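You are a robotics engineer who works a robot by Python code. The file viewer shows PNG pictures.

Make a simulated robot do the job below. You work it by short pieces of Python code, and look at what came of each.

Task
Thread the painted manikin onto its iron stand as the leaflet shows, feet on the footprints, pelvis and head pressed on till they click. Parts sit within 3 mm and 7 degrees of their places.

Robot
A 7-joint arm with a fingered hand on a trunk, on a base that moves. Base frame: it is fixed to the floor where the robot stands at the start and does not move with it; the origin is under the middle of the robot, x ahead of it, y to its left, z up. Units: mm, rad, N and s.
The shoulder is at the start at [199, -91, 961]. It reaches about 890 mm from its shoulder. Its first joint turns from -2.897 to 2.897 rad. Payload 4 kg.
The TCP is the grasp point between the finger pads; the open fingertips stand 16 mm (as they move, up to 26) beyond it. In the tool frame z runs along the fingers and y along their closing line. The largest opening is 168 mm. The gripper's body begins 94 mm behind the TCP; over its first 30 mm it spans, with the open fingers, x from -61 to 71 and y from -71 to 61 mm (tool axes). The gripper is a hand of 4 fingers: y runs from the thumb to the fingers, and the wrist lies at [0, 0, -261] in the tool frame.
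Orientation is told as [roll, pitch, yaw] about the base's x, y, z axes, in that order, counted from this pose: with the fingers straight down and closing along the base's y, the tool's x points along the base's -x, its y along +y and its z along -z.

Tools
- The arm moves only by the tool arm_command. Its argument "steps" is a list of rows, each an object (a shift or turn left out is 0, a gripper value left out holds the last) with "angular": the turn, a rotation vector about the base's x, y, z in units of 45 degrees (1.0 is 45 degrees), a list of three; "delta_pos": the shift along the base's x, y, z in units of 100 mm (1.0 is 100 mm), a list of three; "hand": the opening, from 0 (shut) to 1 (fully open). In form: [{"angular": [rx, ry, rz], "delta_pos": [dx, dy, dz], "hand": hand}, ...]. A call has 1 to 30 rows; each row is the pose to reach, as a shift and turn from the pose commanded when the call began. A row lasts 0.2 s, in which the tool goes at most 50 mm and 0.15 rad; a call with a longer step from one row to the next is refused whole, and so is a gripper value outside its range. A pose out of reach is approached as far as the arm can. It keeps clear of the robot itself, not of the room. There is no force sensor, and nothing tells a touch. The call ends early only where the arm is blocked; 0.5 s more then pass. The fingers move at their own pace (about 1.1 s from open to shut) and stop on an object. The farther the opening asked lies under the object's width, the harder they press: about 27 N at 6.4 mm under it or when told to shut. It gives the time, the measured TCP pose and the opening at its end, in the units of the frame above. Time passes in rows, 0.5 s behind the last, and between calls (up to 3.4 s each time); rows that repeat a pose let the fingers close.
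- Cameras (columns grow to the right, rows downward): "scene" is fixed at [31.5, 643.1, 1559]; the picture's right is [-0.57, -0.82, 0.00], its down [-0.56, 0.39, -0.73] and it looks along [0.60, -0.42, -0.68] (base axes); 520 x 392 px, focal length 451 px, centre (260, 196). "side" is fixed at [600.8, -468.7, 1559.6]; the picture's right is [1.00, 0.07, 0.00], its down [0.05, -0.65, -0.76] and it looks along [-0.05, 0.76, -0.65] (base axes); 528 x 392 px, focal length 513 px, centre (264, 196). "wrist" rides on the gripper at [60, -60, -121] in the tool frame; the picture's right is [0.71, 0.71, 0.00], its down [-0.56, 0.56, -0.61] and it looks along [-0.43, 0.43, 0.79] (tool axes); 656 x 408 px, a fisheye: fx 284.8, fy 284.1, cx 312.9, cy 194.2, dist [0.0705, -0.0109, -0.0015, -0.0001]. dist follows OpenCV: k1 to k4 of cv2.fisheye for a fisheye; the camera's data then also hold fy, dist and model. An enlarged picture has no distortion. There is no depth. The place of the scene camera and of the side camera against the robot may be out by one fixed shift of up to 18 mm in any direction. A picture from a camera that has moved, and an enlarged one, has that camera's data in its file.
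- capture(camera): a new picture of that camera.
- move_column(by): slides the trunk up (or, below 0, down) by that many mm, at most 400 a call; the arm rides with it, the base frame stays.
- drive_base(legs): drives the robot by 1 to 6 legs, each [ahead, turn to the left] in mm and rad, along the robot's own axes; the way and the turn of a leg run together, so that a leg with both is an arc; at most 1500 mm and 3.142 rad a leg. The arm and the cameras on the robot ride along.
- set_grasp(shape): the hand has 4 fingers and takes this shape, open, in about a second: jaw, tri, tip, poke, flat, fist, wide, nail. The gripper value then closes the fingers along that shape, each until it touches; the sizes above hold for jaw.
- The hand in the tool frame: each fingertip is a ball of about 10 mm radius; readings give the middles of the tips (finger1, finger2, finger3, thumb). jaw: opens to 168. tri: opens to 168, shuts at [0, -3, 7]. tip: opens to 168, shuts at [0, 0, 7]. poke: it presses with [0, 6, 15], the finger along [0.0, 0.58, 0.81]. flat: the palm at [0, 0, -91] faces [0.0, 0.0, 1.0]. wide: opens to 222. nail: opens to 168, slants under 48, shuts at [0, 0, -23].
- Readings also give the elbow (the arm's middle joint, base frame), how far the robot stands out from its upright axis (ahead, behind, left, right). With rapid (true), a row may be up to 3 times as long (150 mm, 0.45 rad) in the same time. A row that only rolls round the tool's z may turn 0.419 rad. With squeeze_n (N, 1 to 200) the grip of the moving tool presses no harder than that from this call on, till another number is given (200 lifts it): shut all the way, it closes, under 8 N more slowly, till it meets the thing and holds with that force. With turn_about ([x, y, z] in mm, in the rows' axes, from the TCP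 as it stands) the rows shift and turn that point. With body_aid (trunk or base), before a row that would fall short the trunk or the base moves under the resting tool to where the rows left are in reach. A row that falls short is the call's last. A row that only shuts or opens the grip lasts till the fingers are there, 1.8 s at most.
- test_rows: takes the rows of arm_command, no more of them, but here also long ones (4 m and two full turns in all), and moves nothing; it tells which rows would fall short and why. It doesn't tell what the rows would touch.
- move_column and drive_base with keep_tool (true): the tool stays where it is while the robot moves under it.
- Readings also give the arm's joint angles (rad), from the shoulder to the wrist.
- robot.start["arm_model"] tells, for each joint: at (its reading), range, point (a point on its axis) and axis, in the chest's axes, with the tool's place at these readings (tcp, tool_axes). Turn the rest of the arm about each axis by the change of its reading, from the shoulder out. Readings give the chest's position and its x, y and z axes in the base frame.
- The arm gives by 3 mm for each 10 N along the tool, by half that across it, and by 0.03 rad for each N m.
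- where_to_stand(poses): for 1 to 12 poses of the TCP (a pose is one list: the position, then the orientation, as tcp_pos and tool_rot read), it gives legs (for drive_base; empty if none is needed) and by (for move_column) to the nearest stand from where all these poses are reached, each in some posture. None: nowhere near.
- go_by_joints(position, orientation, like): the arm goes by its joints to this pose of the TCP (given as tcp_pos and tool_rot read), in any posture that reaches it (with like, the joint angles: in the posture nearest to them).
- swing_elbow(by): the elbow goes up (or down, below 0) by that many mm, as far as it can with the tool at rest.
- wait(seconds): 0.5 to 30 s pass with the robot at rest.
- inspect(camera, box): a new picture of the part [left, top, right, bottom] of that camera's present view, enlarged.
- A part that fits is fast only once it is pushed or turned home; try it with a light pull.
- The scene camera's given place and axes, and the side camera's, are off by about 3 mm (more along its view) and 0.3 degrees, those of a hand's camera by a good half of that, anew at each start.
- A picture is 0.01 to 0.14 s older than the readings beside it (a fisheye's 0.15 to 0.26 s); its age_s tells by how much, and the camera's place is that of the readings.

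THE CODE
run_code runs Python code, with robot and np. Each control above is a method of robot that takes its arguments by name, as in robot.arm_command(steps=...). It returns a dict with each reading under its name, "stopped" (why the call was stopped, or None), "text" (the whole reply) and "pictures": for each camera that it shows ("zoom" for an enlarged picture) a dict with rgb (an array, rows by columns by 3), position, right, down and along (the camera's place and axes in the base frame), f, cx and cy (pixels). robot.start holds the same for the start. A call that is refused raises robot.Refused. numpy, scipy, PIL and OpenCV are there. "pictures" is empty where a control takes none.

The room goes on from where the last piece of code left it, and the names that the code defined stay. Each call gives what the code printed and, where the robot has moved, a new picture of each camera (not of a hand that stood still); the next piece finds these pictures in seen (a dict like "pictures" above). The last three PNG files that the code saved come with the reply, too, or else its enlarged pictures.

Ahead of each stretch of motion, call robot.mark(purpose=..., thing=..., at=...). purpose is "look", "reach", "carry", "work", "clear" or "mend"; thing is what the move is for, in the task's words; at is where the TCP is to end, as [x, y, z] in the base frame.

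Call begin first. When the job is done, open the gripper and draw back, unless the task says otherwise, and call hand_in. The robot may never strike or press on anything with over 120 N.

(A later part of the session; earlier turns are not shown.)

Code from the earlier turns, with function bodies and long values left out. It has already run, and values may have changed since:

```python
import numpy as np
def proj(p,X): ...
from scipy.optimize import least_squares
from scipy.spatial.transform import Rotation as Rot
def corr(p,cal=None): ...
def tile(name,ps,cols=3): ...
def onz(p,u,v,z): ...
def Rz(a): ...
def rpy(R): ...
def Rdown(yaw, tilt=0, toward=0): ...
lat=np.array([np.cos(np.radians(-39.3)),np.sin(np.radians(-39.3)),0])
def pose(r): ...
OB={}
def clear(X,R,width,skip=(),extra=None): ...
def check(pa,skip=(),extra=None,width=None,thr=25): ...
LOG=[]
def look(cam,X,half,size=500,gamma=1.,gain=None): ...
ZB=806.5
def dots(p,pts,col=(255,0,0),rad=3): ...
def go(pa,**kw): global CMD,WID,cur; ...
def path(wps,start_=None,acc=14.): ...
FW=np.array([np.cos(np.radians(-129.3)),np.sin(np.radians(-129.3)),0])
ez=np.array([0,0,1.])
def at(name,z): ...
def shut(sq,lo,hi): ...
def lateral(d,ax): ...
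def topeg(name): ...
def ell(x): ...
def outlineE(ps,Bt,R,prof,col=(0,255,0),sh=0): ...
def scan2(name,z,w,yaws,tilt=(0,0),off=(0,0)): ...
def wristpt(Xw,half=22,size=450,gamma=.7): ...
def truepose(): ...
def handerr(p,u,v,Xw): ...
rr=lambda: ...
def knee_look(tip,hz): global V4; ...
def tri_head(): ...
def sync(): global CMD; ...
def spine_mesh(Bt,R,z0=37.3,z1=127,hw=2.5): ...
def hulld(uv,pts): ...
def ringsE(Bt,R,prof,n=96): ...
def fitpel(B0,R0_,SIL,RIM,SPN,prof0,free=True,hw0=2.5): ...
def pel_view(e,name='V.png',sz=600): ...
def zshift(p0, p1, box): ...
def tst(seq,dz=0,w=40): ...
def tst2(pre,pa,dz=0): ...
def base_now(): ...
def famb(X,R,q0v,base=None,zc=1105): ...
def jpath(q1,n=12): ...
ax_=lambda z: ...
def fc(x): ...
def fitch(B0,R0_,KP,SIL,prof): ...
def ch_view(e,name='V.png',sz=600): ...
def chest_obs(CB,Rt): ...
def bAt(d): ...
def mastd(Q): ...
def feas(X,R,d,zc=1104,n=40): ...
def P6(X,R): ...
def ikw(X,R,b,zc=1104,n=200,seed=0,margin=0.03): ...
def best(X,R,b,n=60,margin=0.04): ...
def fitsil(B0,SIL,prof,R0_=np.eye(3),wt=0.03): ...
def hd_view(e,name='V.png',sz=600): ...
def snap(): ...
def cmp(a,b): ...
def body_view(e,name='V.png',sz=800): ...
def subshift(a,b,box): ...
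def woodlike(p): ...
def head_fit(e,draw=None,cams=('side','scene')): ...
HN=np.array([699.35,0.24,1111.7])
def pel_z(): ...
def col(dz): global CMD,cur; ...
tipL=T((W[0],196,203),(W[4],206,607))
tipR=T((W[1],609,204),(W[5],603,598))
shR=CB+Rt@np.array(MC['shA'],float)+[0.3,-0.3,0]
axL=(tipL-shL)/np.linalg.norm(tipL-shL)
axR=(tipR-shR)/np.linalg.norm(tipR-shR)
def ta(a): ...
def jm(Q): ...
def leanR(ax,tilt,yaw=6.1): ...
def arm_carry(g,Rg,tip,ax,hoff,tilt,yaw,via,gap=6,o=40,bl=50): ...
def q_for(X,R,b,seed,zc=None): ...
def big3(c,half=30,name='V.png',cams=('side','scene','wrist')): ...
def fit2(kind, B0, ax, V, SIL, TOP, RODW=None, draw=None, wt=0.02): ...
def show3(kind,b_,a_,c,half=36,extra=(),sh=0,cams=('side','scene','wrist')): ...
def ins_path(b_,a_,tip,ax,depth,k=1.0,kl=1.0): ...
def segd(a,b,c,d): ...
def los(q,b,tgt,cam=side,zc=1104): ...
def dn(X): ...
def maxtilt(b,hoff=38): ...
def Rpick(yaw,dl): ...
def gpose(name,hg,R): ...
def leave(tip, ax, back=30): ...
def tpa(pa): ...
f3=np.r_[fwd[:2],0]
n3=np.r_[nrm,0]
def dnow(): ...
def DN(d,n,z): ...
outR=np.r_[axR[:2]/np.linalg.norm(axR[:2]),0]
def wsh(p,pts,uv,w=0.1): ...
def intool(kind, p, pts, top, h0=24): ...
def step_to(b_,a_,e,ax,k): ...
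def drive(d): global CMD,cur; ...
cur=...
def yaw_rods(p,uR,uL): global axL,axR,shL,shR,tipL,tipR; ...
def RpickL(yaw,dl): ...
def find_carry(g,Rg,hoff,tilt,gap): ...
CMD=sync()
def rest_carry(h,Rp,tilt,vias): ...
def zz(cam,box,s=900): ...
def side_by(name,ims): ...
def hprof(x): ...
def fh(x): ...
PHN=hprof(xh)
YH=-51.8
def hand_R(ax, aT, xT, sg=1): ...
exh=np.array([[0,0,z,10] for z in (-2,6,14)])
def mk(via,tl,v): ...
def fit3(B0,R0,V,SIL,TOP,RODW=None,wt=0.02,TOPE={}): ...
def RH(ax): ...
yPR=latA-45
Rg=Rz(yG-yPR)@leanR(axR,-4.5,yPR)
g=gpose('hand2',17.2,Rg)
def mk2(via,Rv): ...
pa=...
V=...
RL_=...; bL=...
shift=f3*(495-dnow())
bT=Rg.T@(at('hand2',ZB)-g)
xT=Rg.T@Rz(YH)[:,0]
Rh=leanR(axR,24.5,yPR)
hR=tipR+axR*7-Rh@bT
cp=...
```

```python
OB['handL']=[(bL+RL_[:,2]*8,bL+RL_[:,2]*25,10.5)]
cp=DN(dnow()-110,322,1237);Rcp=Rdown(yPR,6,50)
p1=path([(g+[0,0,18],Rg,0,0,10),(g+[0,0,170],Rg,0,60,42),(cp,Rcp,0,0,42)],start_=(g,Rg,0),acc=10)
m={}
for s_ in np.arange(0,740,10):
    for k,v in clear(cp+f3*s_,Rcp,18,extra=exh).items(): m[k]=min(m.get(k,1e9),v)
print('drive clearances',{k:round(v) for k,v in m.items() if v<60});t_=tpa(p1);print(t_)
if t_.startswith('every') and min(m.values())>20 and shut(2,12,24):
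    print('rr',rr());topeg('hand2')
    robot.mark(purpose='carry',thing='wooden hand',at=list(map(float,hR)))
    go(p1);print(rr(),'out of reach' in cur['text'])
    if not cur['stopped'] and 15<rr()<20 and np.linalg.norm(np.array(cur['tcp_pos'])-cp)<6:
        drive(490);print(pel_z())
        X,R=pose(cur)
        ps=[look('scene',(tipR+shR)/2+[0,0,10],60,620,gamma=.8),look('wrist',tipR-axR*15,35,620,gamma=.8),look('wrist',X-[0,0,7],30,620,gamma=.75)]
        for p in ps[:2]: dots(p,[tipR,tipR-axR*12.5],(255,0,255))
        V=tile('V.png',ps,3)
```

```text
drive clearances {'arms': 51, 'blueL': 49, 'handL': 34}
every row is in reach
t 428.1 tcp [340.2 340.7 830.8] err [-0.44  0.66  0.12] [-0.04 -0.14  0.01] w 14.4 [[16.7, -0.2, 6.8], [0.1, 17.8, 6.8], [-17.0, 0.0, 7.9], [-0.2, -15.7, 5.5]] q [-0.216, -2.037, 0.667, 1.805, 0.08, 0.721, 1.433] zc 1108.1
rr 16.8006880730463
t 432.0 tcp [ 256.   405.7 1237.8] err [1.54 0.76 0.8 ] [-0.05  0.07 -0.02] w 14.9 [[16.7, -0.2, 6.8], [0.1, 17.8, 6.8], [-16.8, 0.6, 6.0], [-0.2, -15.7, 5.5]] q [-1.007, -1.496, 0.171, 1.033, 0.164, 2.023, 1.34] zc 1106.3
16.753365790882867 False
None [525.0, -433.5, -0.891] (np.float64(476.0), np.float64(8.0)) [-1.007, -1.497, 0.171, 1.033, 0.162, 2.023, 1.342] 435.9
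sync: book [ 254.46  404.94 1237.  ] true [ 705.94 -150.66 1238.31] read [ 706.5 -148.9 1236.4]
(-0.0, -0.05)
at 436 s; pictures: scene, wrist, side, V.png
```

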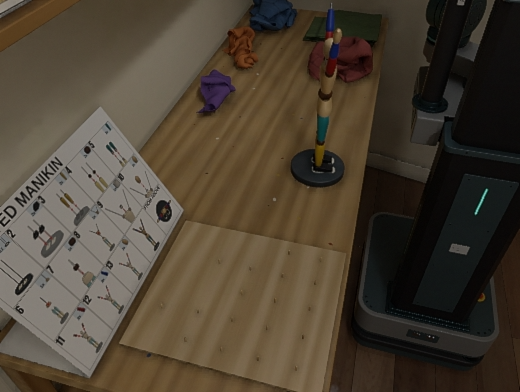

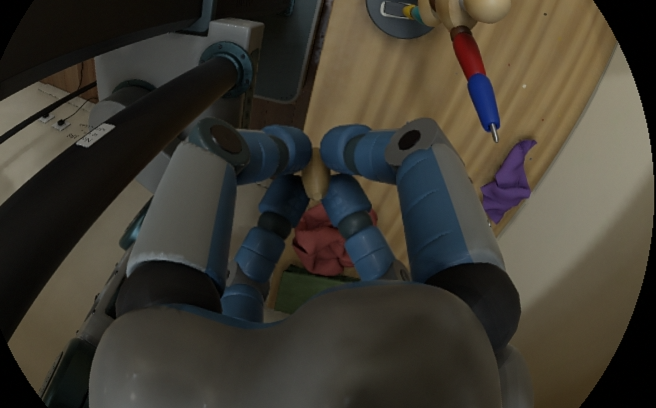

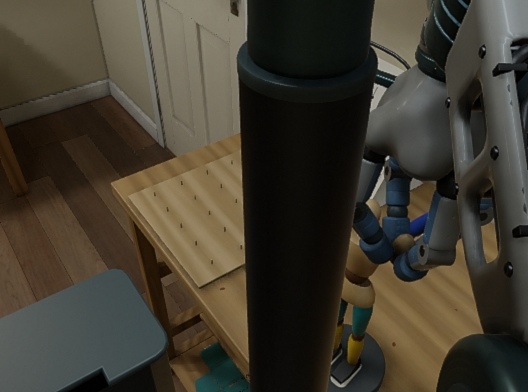

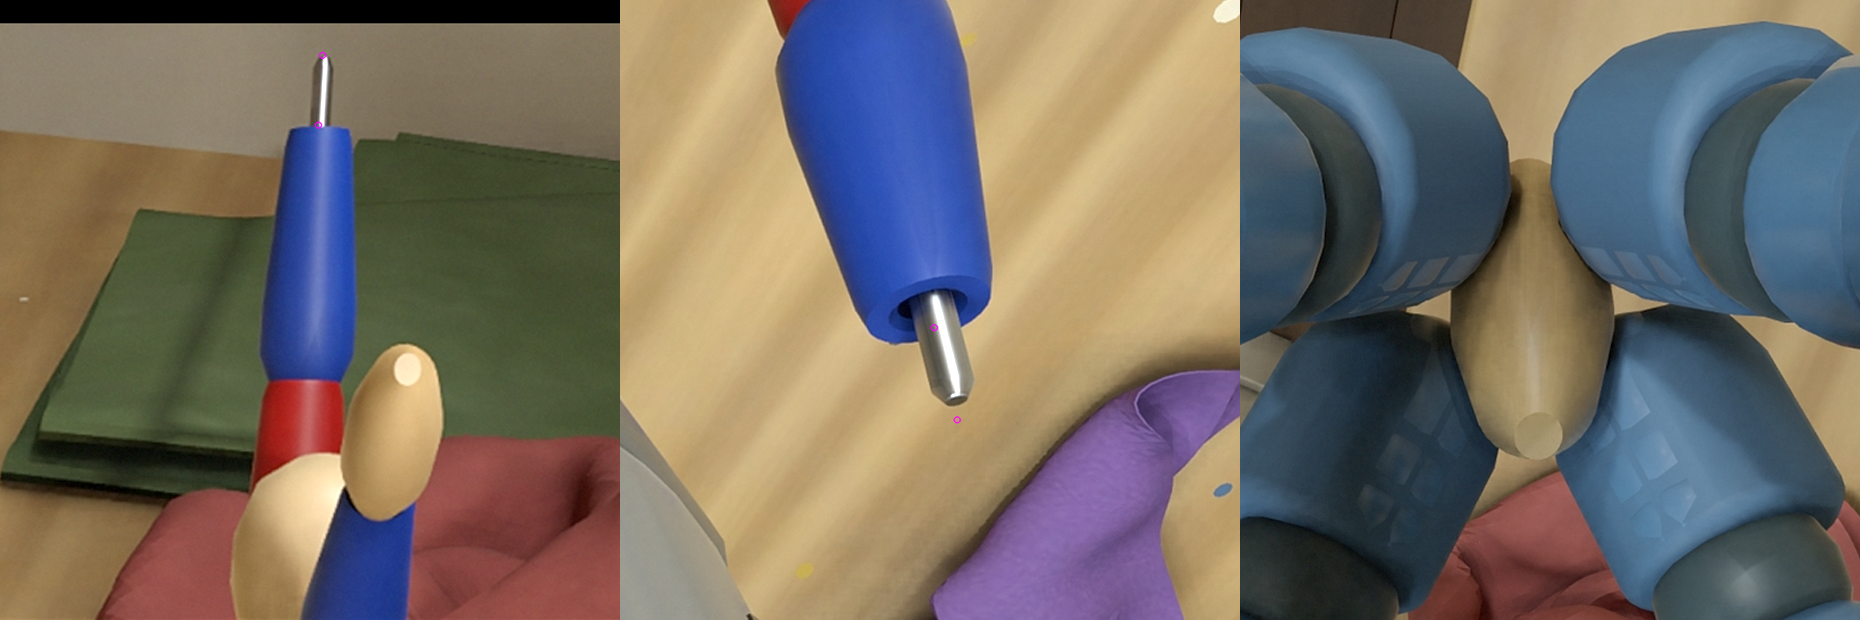

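```python
def intoolE(p,pts,top,xT,h0=17):
    X,R=pose(cur);ft=np.array(cur['fingertips']);c=np.array([(ft[0,0]+ft[2,0])/2,(ft[1,1]+ft[3,1])/2,ft[:,2].mean()])
    Hh=PHN[-1][0];q=corr(p);sc=p['f']/150
    def un(x):
        a=np.array([x[3],x[4],-1.]);a/=np.linalg.norm(a);u=np.cross(np.cross(a,xT),a);u/=np.linalg.norm(u);u=Rot.from_rotvec(a*np.radians(x[5])).apply(u);return c+[x[0],x[1],0]-a*x[2],np.c_[u,np.cross(a,u),a]
    def f(x):
        b,M=un(x);B=X+R@b;A=R@M
        return np.r_[hulld(proj(q,ringsE(B,A,PHN)),pts)/sc,(proj(q,B+A[:,2]*Hh)[0]-top)/sc*1.5,x[:2]*.6,(x[2]-h0)*.3,x[5]*.03]
    s=least_squares(f,[0,0,h0,0,0,0]);b,M=un(s.x);print('in tool',b,M[:,2],'tilt',np.degrees(np.arccos(-M[2,2])).round(1),'spin',s.x[5],'res',s.fun.round(1));return b,M[:,2],M[:,0]
bT,aT,xT2=intoolE(V[2],[(1451,300),(1460,360),(1482,422),(1538,460),(1590,420),(1607,360),(1614,300),(1530,158),(1512,163),(1549,165)],(1538,436),xT)
Rfull=hand_R(axR,aT,xT2);print(ta(-Rfull[:,2]),np.degrees(rpy(Rfull)))
for back in (0,1,2,3):
    Rh=Rot.from_rotvec(np.cross(ez,outR)*-np.radians(back)).as_matrix()@Rfull;hR=tipR+axR*7-Rh@bT
    p2=path([(hR+FW*45+[0,0,7],leanR(axR,15.5,yPR),0,20,30),(hR+[0,0,3],Rh,0,3,14),(hR,Rh,0,0,7)],acc=10)
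    q,E=q_for(hR,Rh,base_now(),[-1.09,-1.2,.45,.66,.97,1.95,.4],zc=1106);print(back,ta(-Rh[:,2]),len(p2),tpa(p2),E,los(q,base_now(),tipR)[0])
```

```text
in tool [ 0.09 -1.6  23.73] [-0.07  0.09 -0.99] tilt 6.7 spin 1.4371809372323525 res [ 0.2 -0.1 -0.2  0.1 -0.3 -0.3 -0.1  0.  -0.  -0.1 -0.  -0.1 -0.7 -0.6  0.2  0. ]
(np.float64(21.259640379847177), np.float64(-39.97880550300793)) [-15.29  14.96 -86.62]
0 (np.float64(21.259640379847177), np.float64(-39.97880550300793)) 9 every row is in reach 6.677040483301474e-14 71.73193203553312
1 (np.float64(20.259778048179648), np.float64(-40.02259262282789)) 9 every row is in reach 3.225983591481138e-13 70.62489128013016
2 (np.float64(19.259929382203346), np.float64(-40.071037007299566)) 9 every row is in reach 1.517967325907485e-13 69.1993596056118
3 (np.float64(18.260096629968242), np.float64(-40.124902651708844)) 9 every row is in reach 9.099356067790608e-14 67.87596080924409
at 436 s; pictures: scene, wrist, side
```

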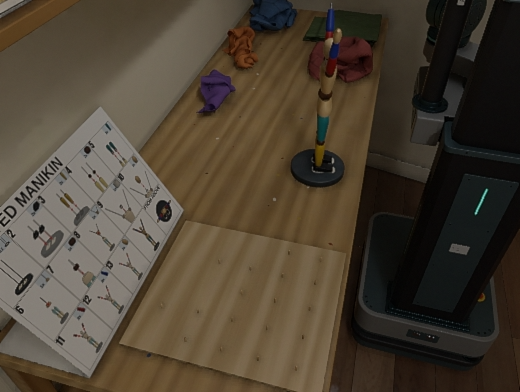

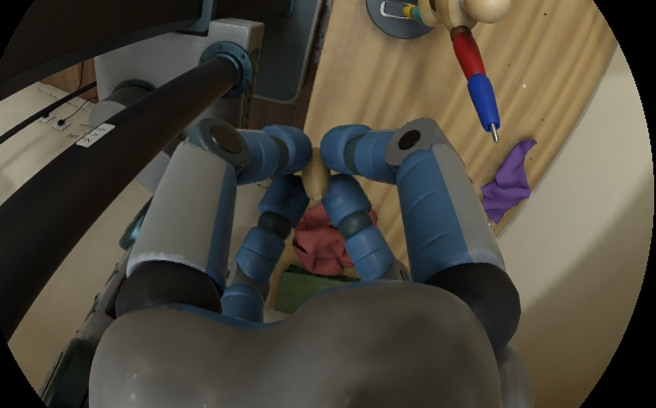

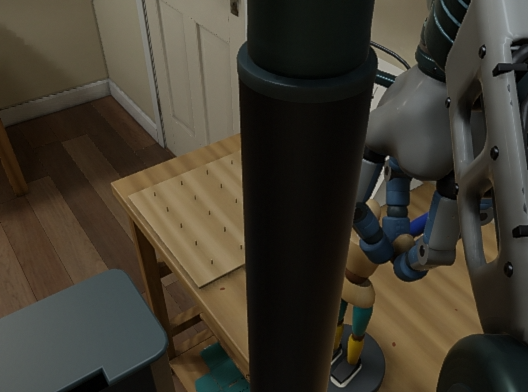

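```python
Rh=Rot.from_rotvec(np.cross(ez,outR)*np.radians(1.2)).as_matrix()@Rfull;hR=tipR+axR*7.5-Rh@(bT+[0.7,0.3,0])
p2=path([(hR+FW*45+[0,0,7],leanR(axR,15,yPR),0,20,30),(hR+[0,0,3],Rh,0,3,14),(hR,Rh,0,0,7)],acc=10)
if check(p2,extra=exh,width=17):
    robot.mark(purpose='carry',thing='wooden hand',at=list(map(float,hR)))
    go(p2);c=tipR+axR*15
    V=tile('V.png',[look('side',c,28,900,gamma=.75),look('wrist',c,30,900,gamma=.75)],2)
```

```text
9 rows; clearances {'arms': (np.float64(5.8), 8), 'blueR': (np.float64(8.9), 8)}
every row is in reach
t 438.9 tcp [ 775.4  -62.7 1226.2] err [-2.89 -1.15  1.  ] [ 0.17 -0.09 -0.02] w 14.9 [[16.7, -0.2, 6.8], [0.1, 17.8, 6.8], [-16.8, 0.6, 6.0], [-0.2, -15.7, 5.5]] q [-0.913, -1.37, 0.49, 0.623, 0.951, 1.991, 0.422] zc 1107.2
at 439 s; pictures: scene, wrist, side, V.png
```

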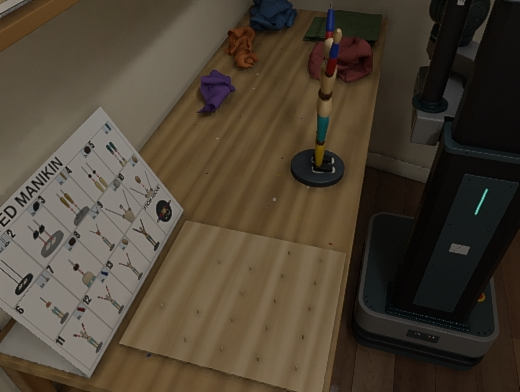

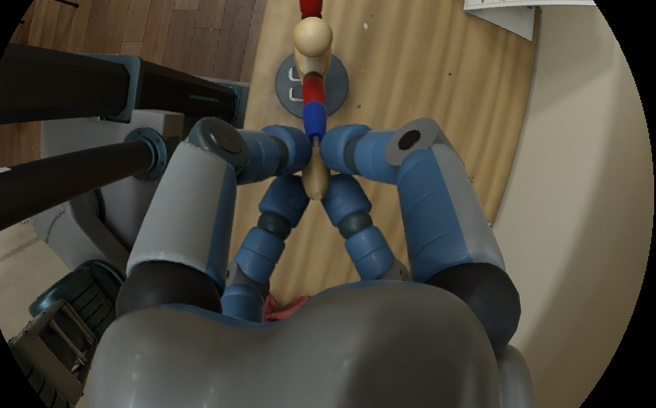

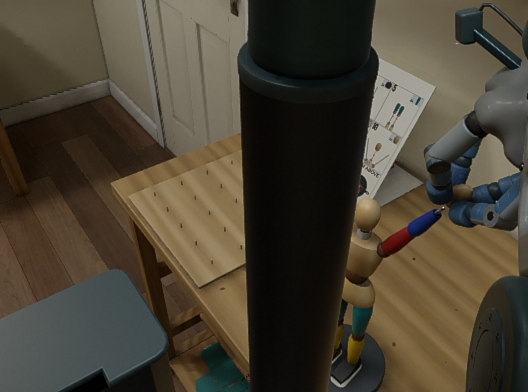

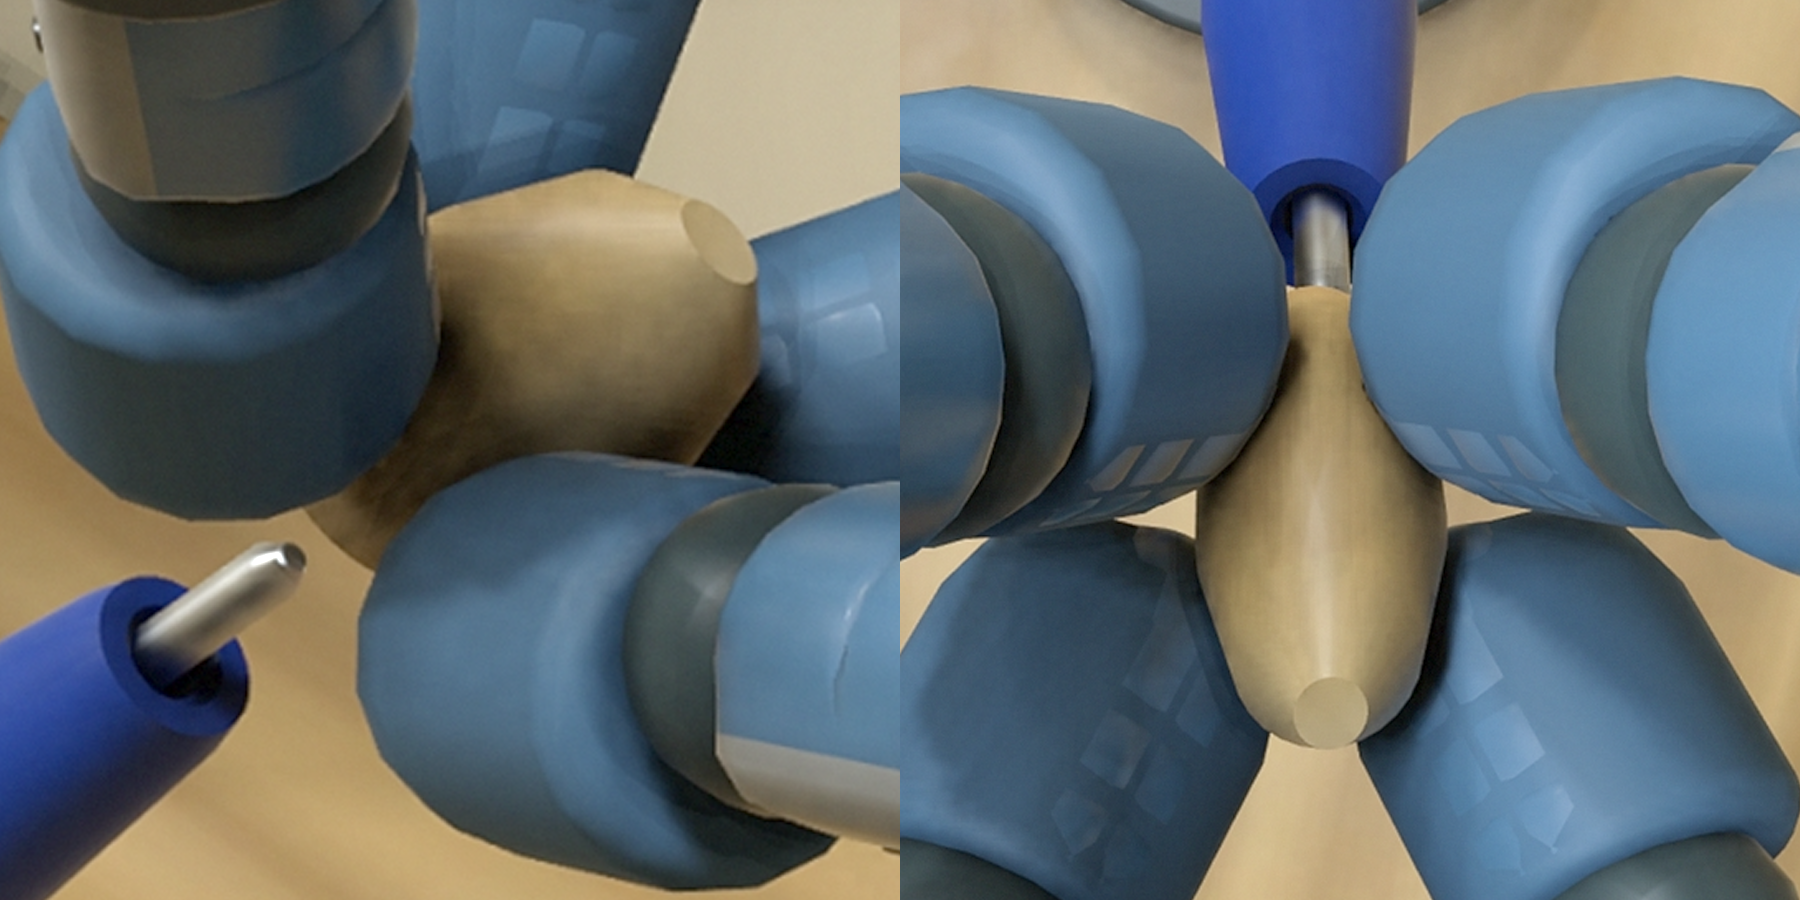

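```python
b_,R_,sh=fit3(tipR+axR*7,RH(axR),V,{0:[(430,214),(510,191),(595,169),(700,200),(757,275),(757,375),(695,462),(305,510),(330,542),(372,570)],
 1:[(1196,500),(1198,565),(1240,700),(1330,749),(1420,680),(1447,545),(1444,485),(1317,286),(1290,293),(1348,293)]},{0:(719,241),1:(1330,713)},RODW=(tipR,axR,[(1322,275),(1320,215)],1))
a_=R_[:,2];lt=lateral(b_-tipR,axR);up=np.cross(FW,axR);print(lt,'FW',lt@FW,'inplane',lt@up,up,(b_-tipR)@axR,np.degrees(np.cross(a_,axR)))
print(proj(corr(V[0]),[tipR,tipR-axR*12.5]))
ps=[look('side',c,28,900,gamma=.75),look('wrist',c,30,900,gamma=.75)];outlineE(ps,b_,R_,PHN,sh=sh)
for p,s_ in zip(ps,(0,sh)): dots(p,[b_-s_],(0,255,0));dots(p,[tipR-s_+axR*k for k in (-12.5,0,(b_-tipR)@axR)],(255,0,255))
tile('V1.png',ps,2);
```

```text
bottom [ 768.23  -55.11 1205.29] axis (np.float64(29.596595197542687), np.float64(-36.83758504798015)) rot [-0.69  1.66 -5.84] wshift [ 0.76  1.01 -0.04] rms 0.17 [ 0.5  0.1  0.  -0.  -0.   0.2  0.5  0.   0.2  0.1  0.   0.1  0.  -0.2  0.1 -0.   0.2 -0.1  0.  -0.  -0.   0.1  0.1  0.  -0.1  0. ]
[-2.05  0.2   0.92] FW 1.143915451676186 inplane 1.93970830190773 [-0.68  0.56  0.47] 8.10369596086338 [-0.62 -1.66 -0.28]
[[297.14 557.85]
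 [174.97 644.05]]
at 439 s; pictures: V1.png
```

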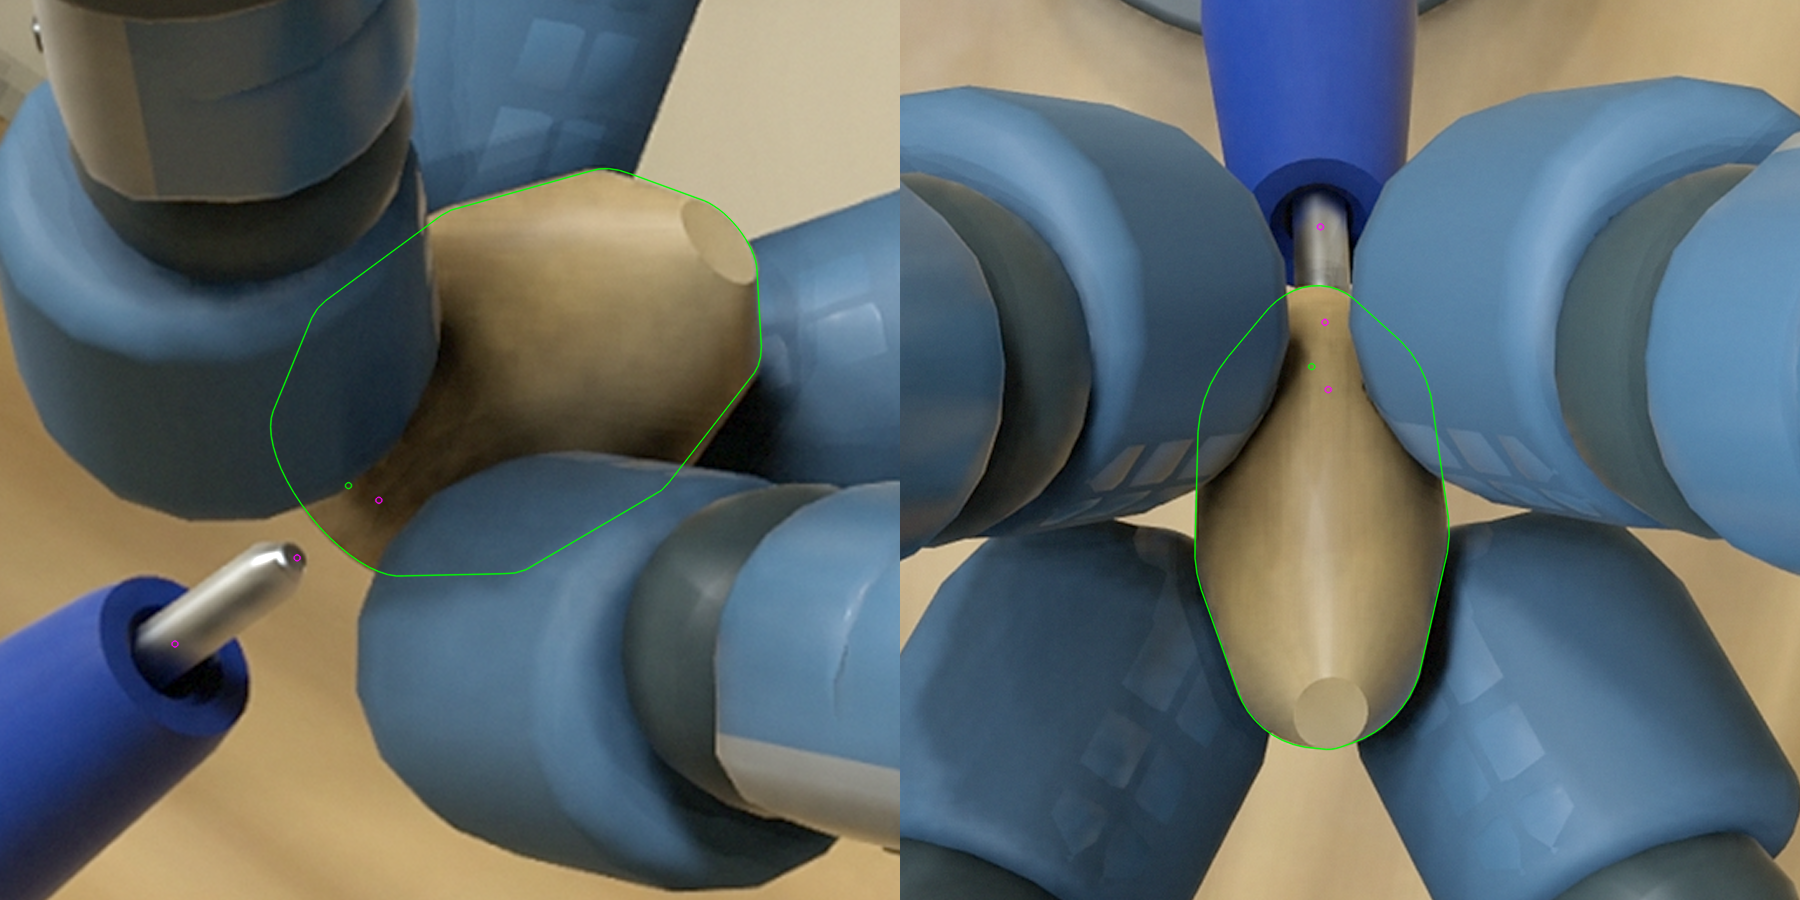

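```python
def pose_to(b_,R_,e,Rt):
    D=Rt@R_.T;return e+D@(CMD[0]-b_),D@CMD[1]
Rt=RH(axR)@Rot.from_rotvec(np.radians([0,0,-2.5])).as_matrix();e=tipR+axR*2+lt*.12
Xa,Ra=pose_to(b_,R_,e,Rt);pa=path([(Xa,Ra,0,0,5)],acc=6);print(len(pa),tpa(pa))
robot.mark(purpose='carry',thing='wooden hand',at=list(map(float,Xa-axR*14)))
go(pa);c=tipR+axR*10
V=tile('V.png',[look('side',c,28,900,gamma=.75),look('wrist',c,30,900,gamma=.75)],2)
```

```text
5 every row is in reach
t 440.1 tcp [ 777.7  -58.3 1219.4] err [0.5  1.44 0.03] [ 0.    0.16 -0.1 ] w 14.9 [[16.7, -0.2, 6.8], [0.1, 17.8, 6.8], [-16.8, 0.6, 6.0], [-0.2, -15.7, 5.5]] q [-0.901, -1.401, 0.492, 0.635, 0.939, 1.951, 0.393] zc 1107.2
at 440 s; pictures: scene, wrist, side, V.png
```

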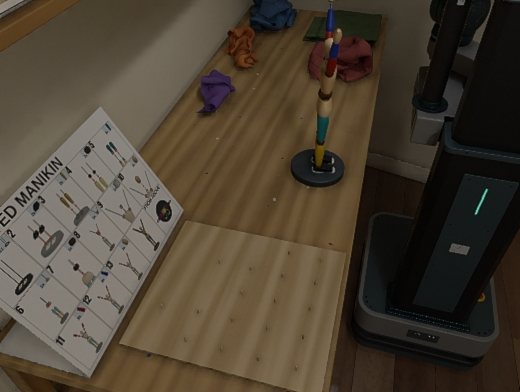

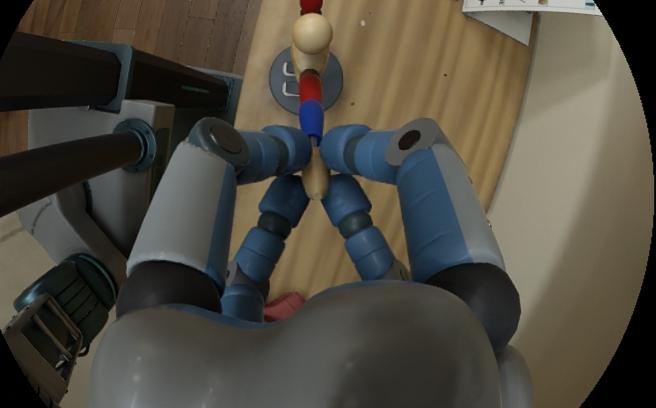

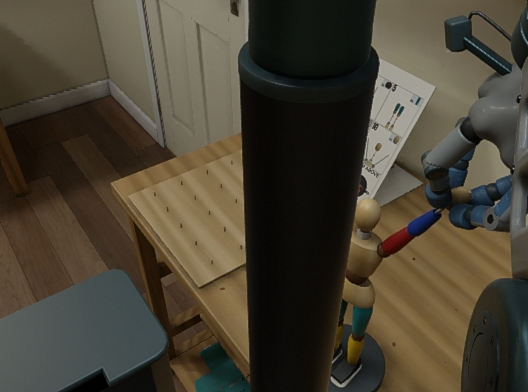

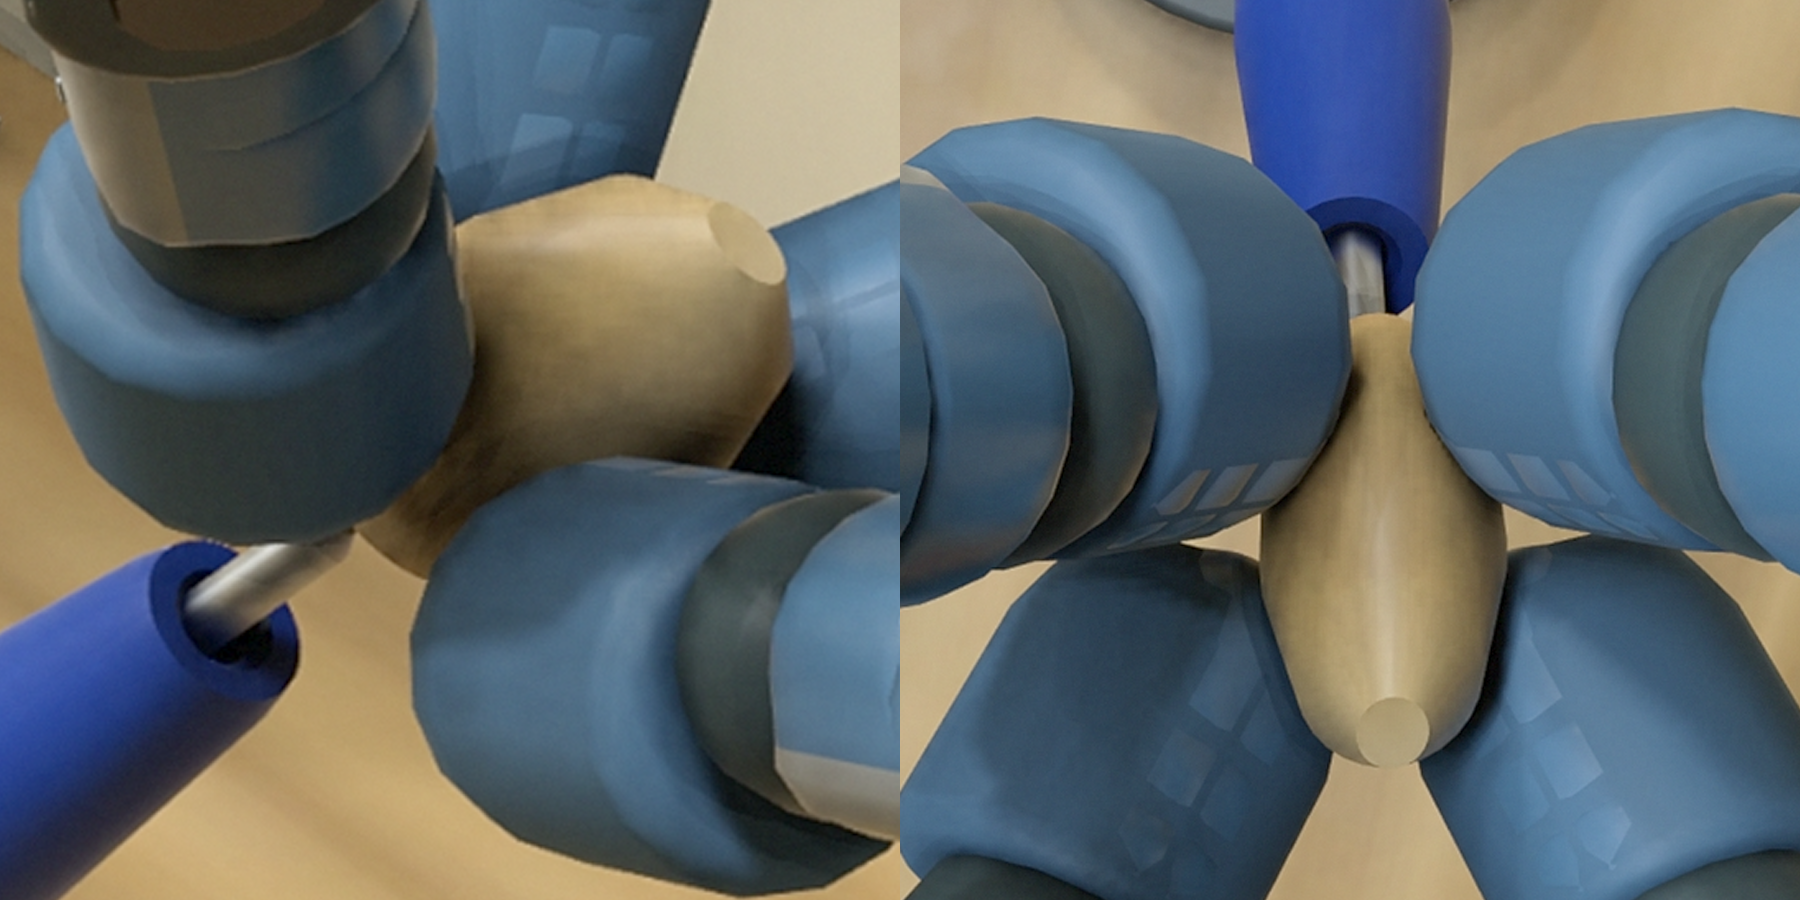

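```python
b_,R_,sh=fit3(tipR+axR*2,RH(axR),V,{0:[(458,222),(540,196),(620,173),(725,203),(787,272),(793,372),(733,467),(356,529),(385,558),(425,579)],
 1:[(1261,520),(1263,590),(1303,720),(1393,767),(1478,700),(1507,570),(1503,505),(1380,313),(1353,320),(1410,320)]},{0:(746,243),1:(1393,732)},RODW=(tipR,axR,[(1357,300),(1354,250)],1))
a_=R_[:,2];lt=lateral(b_-tipR,axR);print(lt,'FW',lt@FW,'inplane',lt@up,(b_-tipR)@axR,np.degrees(np.cross(a_,axR)))
print(proj(corr(V[0]),[tipR,tipR-axR*12.5]))
print([ (np.round(np.array(l['tcp_pos']),1),l['joint angles']) for l in LOG[-2:]])
```

```text
bottom [ 769.41  -53.33 1199.94] axis (np.float64(27.58275157817757), np.float64(-38.09843471308684)) rot [ 0.02 -0.32 -3.23] wshift [-0.58 -0.7   0.77] rms 0.2 [ 0.6  0.2  0.1 -0.2  0.   0.2  0.6  0.   0.1 -0.   0.1 -0.1 -0.  -0.2  0.1 -0.1  0.  -0.1 -0.1 -0.  -0.   0.  -0.   0.   0.  -0. ]
[ 0.91  0.59 -0.19] FW -1.0305433104494 inplane -0.37627041349778334 3.292859165503148 [0.18 0.26 0.01]
[[348.09 521.9 ]
 [224.97 608.77]]
[(array([ 775.4,  -62.7, 1226.2]), [-0.913, -1.37, 0.49, 0.623, 0.951, 1.991, 0.422]), (array([ 777.7,  -58.3, 1219.4]), [-0.901, -1.401, 0.492, 0.635, 0.939, 1.951, 0.393])]
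at 440 s; pictures: none, as the robot has not moved
```

```python
cLh=bL+RL_[:,2]*20
def snapL(): return look('scene',cLh,25,600,gamma=.8)
SL0=snapL()
def yawL():
    r=subshift(SL0,snapL(),(190,120,410,400));return round(r[0]/12,2),round(-r[1]/12,2),r[2]
Rt=R_
Xa,Ra=pose_to(b_,R_,tipR+axR*1.0+FW*0.2-up*0.3,Rt);Xb,_=pose_to(b_,R_,tipR-axR*5+FW*0.3-up*0.4,Rt);Xc,_=pose_to(b_,R_,tipR-axR*11.3+FW*0.6-up*0.6,Rt)
pa=path([(Xa,Ra,0,.5,3),(Xb,Ra,0,0,3.5),(Xc,Ra,0,0,4)],acc=6);print(len(pa),tpa(pa))
go(pa);print(pel_z(),yawL());c=tipR-axR*3
V=tile('V.png',[look('side',c,28,900,gamma=.75),look('wrist',c,30,900,gamma=.75)],2)
```

```text
5 every row is in reach
t 441.5 tcp [ 771.7  -56.  1206.6] err [0.75 0.92 0.22] [-0.01  0.27 -0.07] w 14.9 [[16.7, -0.2, 6.8], [0.1, 17.8, 6.8], [-16.8, 0.6, 6.0], [-0.2, -15.7, 5.5]] q [-0.862, -1.464, 0.525, 0.632, 1.009, 1.927, 0.342] zc 1107.2
(0.06, -0.1) (0.56, 0.75, 0.95)
at 441 s; pictures: scene, wrist, side, V.png
```

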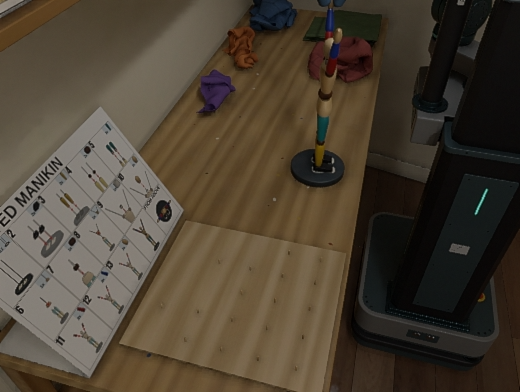

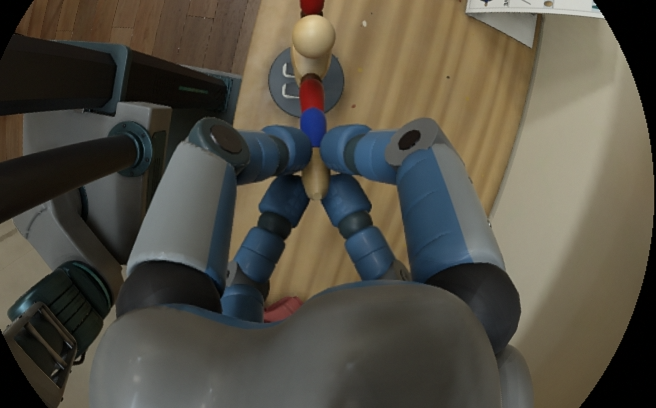

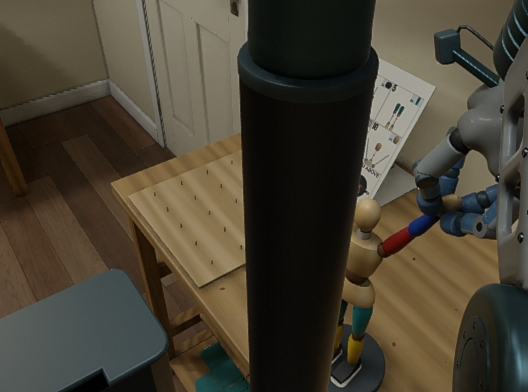

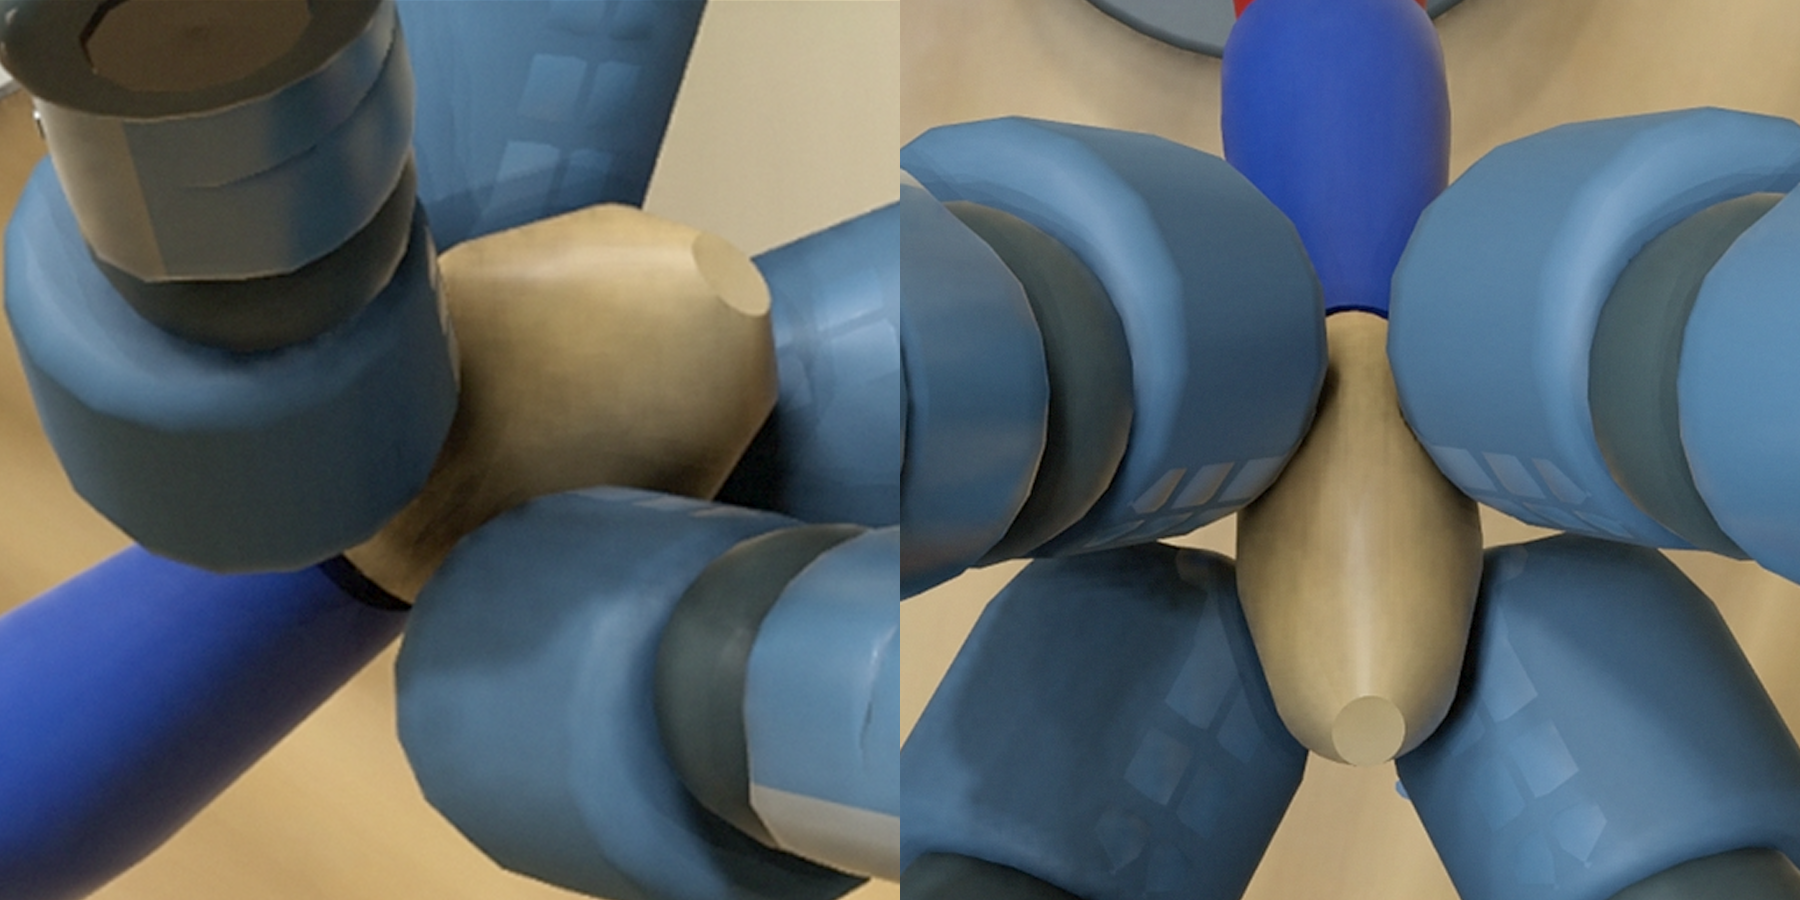

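```python
b_,R_,sh=fit3(tipR-axR*11,RH(axR),V,{0:[(440,252),(525,227),(607,204),(710,232),(770,302),(776,402),(715,495),(343,553),(375,582),(412,603)],
 1:[(1237,518),(1239,588),(1279,718),(1369,765),(1453,698),(1482,568),(1479,503),(1356,311),(1329,318),(1386,318)]},{0:(731,273),1:(1369,730)})
a_=R_[:,2];lt=lateral(b_-tipR,axR);print(lt,'FW',lt@FW,'inplane',lt@up,(b_-tipR)@axR,np.degrees(np.cross(a_,axR)))
cS=np.array([700,0,818.])
ps=[look('wrist',cS,80,900,gamma=.75),look('scene',cS,80,900,gamma=.75)];VS=tile('V.png',ps,2)
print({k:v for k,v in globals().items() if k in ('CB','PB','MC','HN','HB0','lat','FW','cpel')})
```

```text
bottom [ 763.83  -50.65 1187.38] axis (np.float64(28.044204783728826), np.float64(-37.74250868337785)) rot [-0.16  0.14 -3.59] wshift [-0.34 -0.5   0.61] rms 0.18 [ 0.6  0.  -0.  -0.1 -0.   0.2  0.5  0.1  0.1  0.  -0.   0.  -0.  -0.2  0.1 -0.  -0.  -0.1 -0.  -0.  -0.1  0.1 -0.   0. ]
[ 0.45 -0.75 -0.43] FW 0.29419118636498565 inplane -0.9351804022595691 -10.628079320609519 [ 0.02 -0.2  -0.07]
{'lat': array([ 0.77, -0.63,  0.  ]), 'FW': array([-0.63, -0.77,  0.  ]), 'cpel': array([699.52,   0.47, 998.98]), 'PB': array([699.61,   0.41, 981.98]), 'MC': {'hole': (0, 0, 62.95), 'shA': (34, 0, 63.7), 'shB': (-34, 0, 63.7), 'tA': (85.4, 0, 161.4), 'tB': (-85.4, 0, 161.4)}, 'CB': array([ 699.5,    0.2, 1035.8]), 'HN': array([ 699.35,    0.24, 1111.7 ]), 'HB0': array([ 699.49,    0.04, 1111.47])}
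at 441 s; pictures: V.png
```

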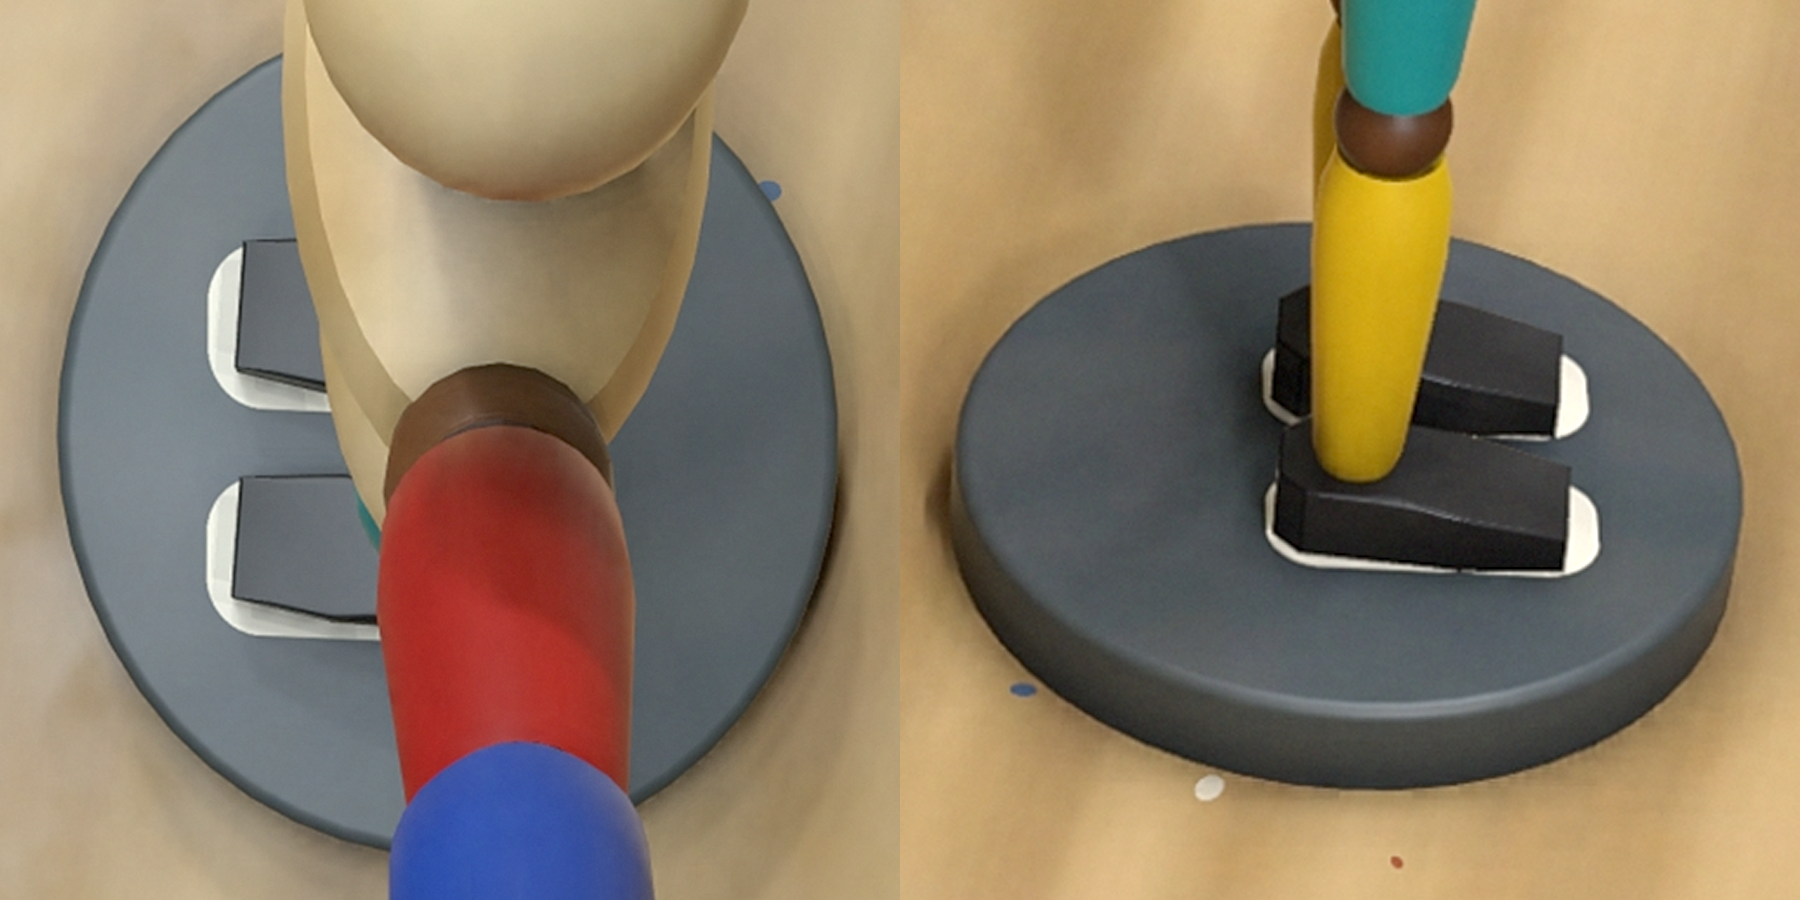

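```python
def ang(p,a,b): d=onz(p,*b,817.9)-onz(p,*a,817.9);return np.degrees(np.arctan2(d[1],d[0])).round(1),np.linalg.norm(d).round(1)
print('wrist toes',ang(VS[0],(207.5,322),(206,552)),'scene toes',ang(VS[1],(1600,535),(1589,403)),'heels',ang(VS[1],(1266,515),(1262,375)))
print('long edges',ang(VS[1],(1320,567),(1555,577)),ang(VS[0],(378,641),(258,636)))
print(np.degrees(np.arctan2(*(tipR-tipL)[1::-1])),np.degrees(np.arctan2(lat[1],lat[0])))
```

```text
wrist toes (np.float64(-39.2), np.float64(37.8)) scene toes (np.float64(-39.0), np.float64(37.1)) heels (np.float64(-38.8), np.float64(39.6))
long edges (np.float64(-129.1), np.float64(40.7)) (np.float64(-129.1), np.float64(21.7))
-37.84589834627021 -39.3
at 441 s; pictures: none, as the robot has not moved
```

```python
Xd=CMD[0]+FW*2.8-axR*1.0+up*0.2
robot.mark(purpose='work',thing='wooden hand',at=list(map(float,Xd)))
go(path([(Xd,CMD[1],0,0,1.2)],acc=4));print(pel_z(),yawL())
c=tipR-axR*3
V=tile('V.png',[look('side',c,28,900,gamma=.75),look('wrist',c,30,900,gamma=.75)],2)
```

```text
t 442.4 tcp [ 769.   -58.8 1207.2] err [ 0.33 -0.11  1.61] [ 0.05  0.22 -0.14] w 15.0 [[16.7, -0.2, 6.8], [0.1, 17.8, 6.8], [-16.8, 0.6, 6.0], [-0.2, -15.7, 5.5]] q [-0.85, -1.484, 0.524, 0.639, 1.023, 1.922, 0.337] zc 1107.2
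(0.06, -0.1) (-0.56, 0.53, 0.82)
at 442 s; pictures: scene, wrist, side, V.png
```

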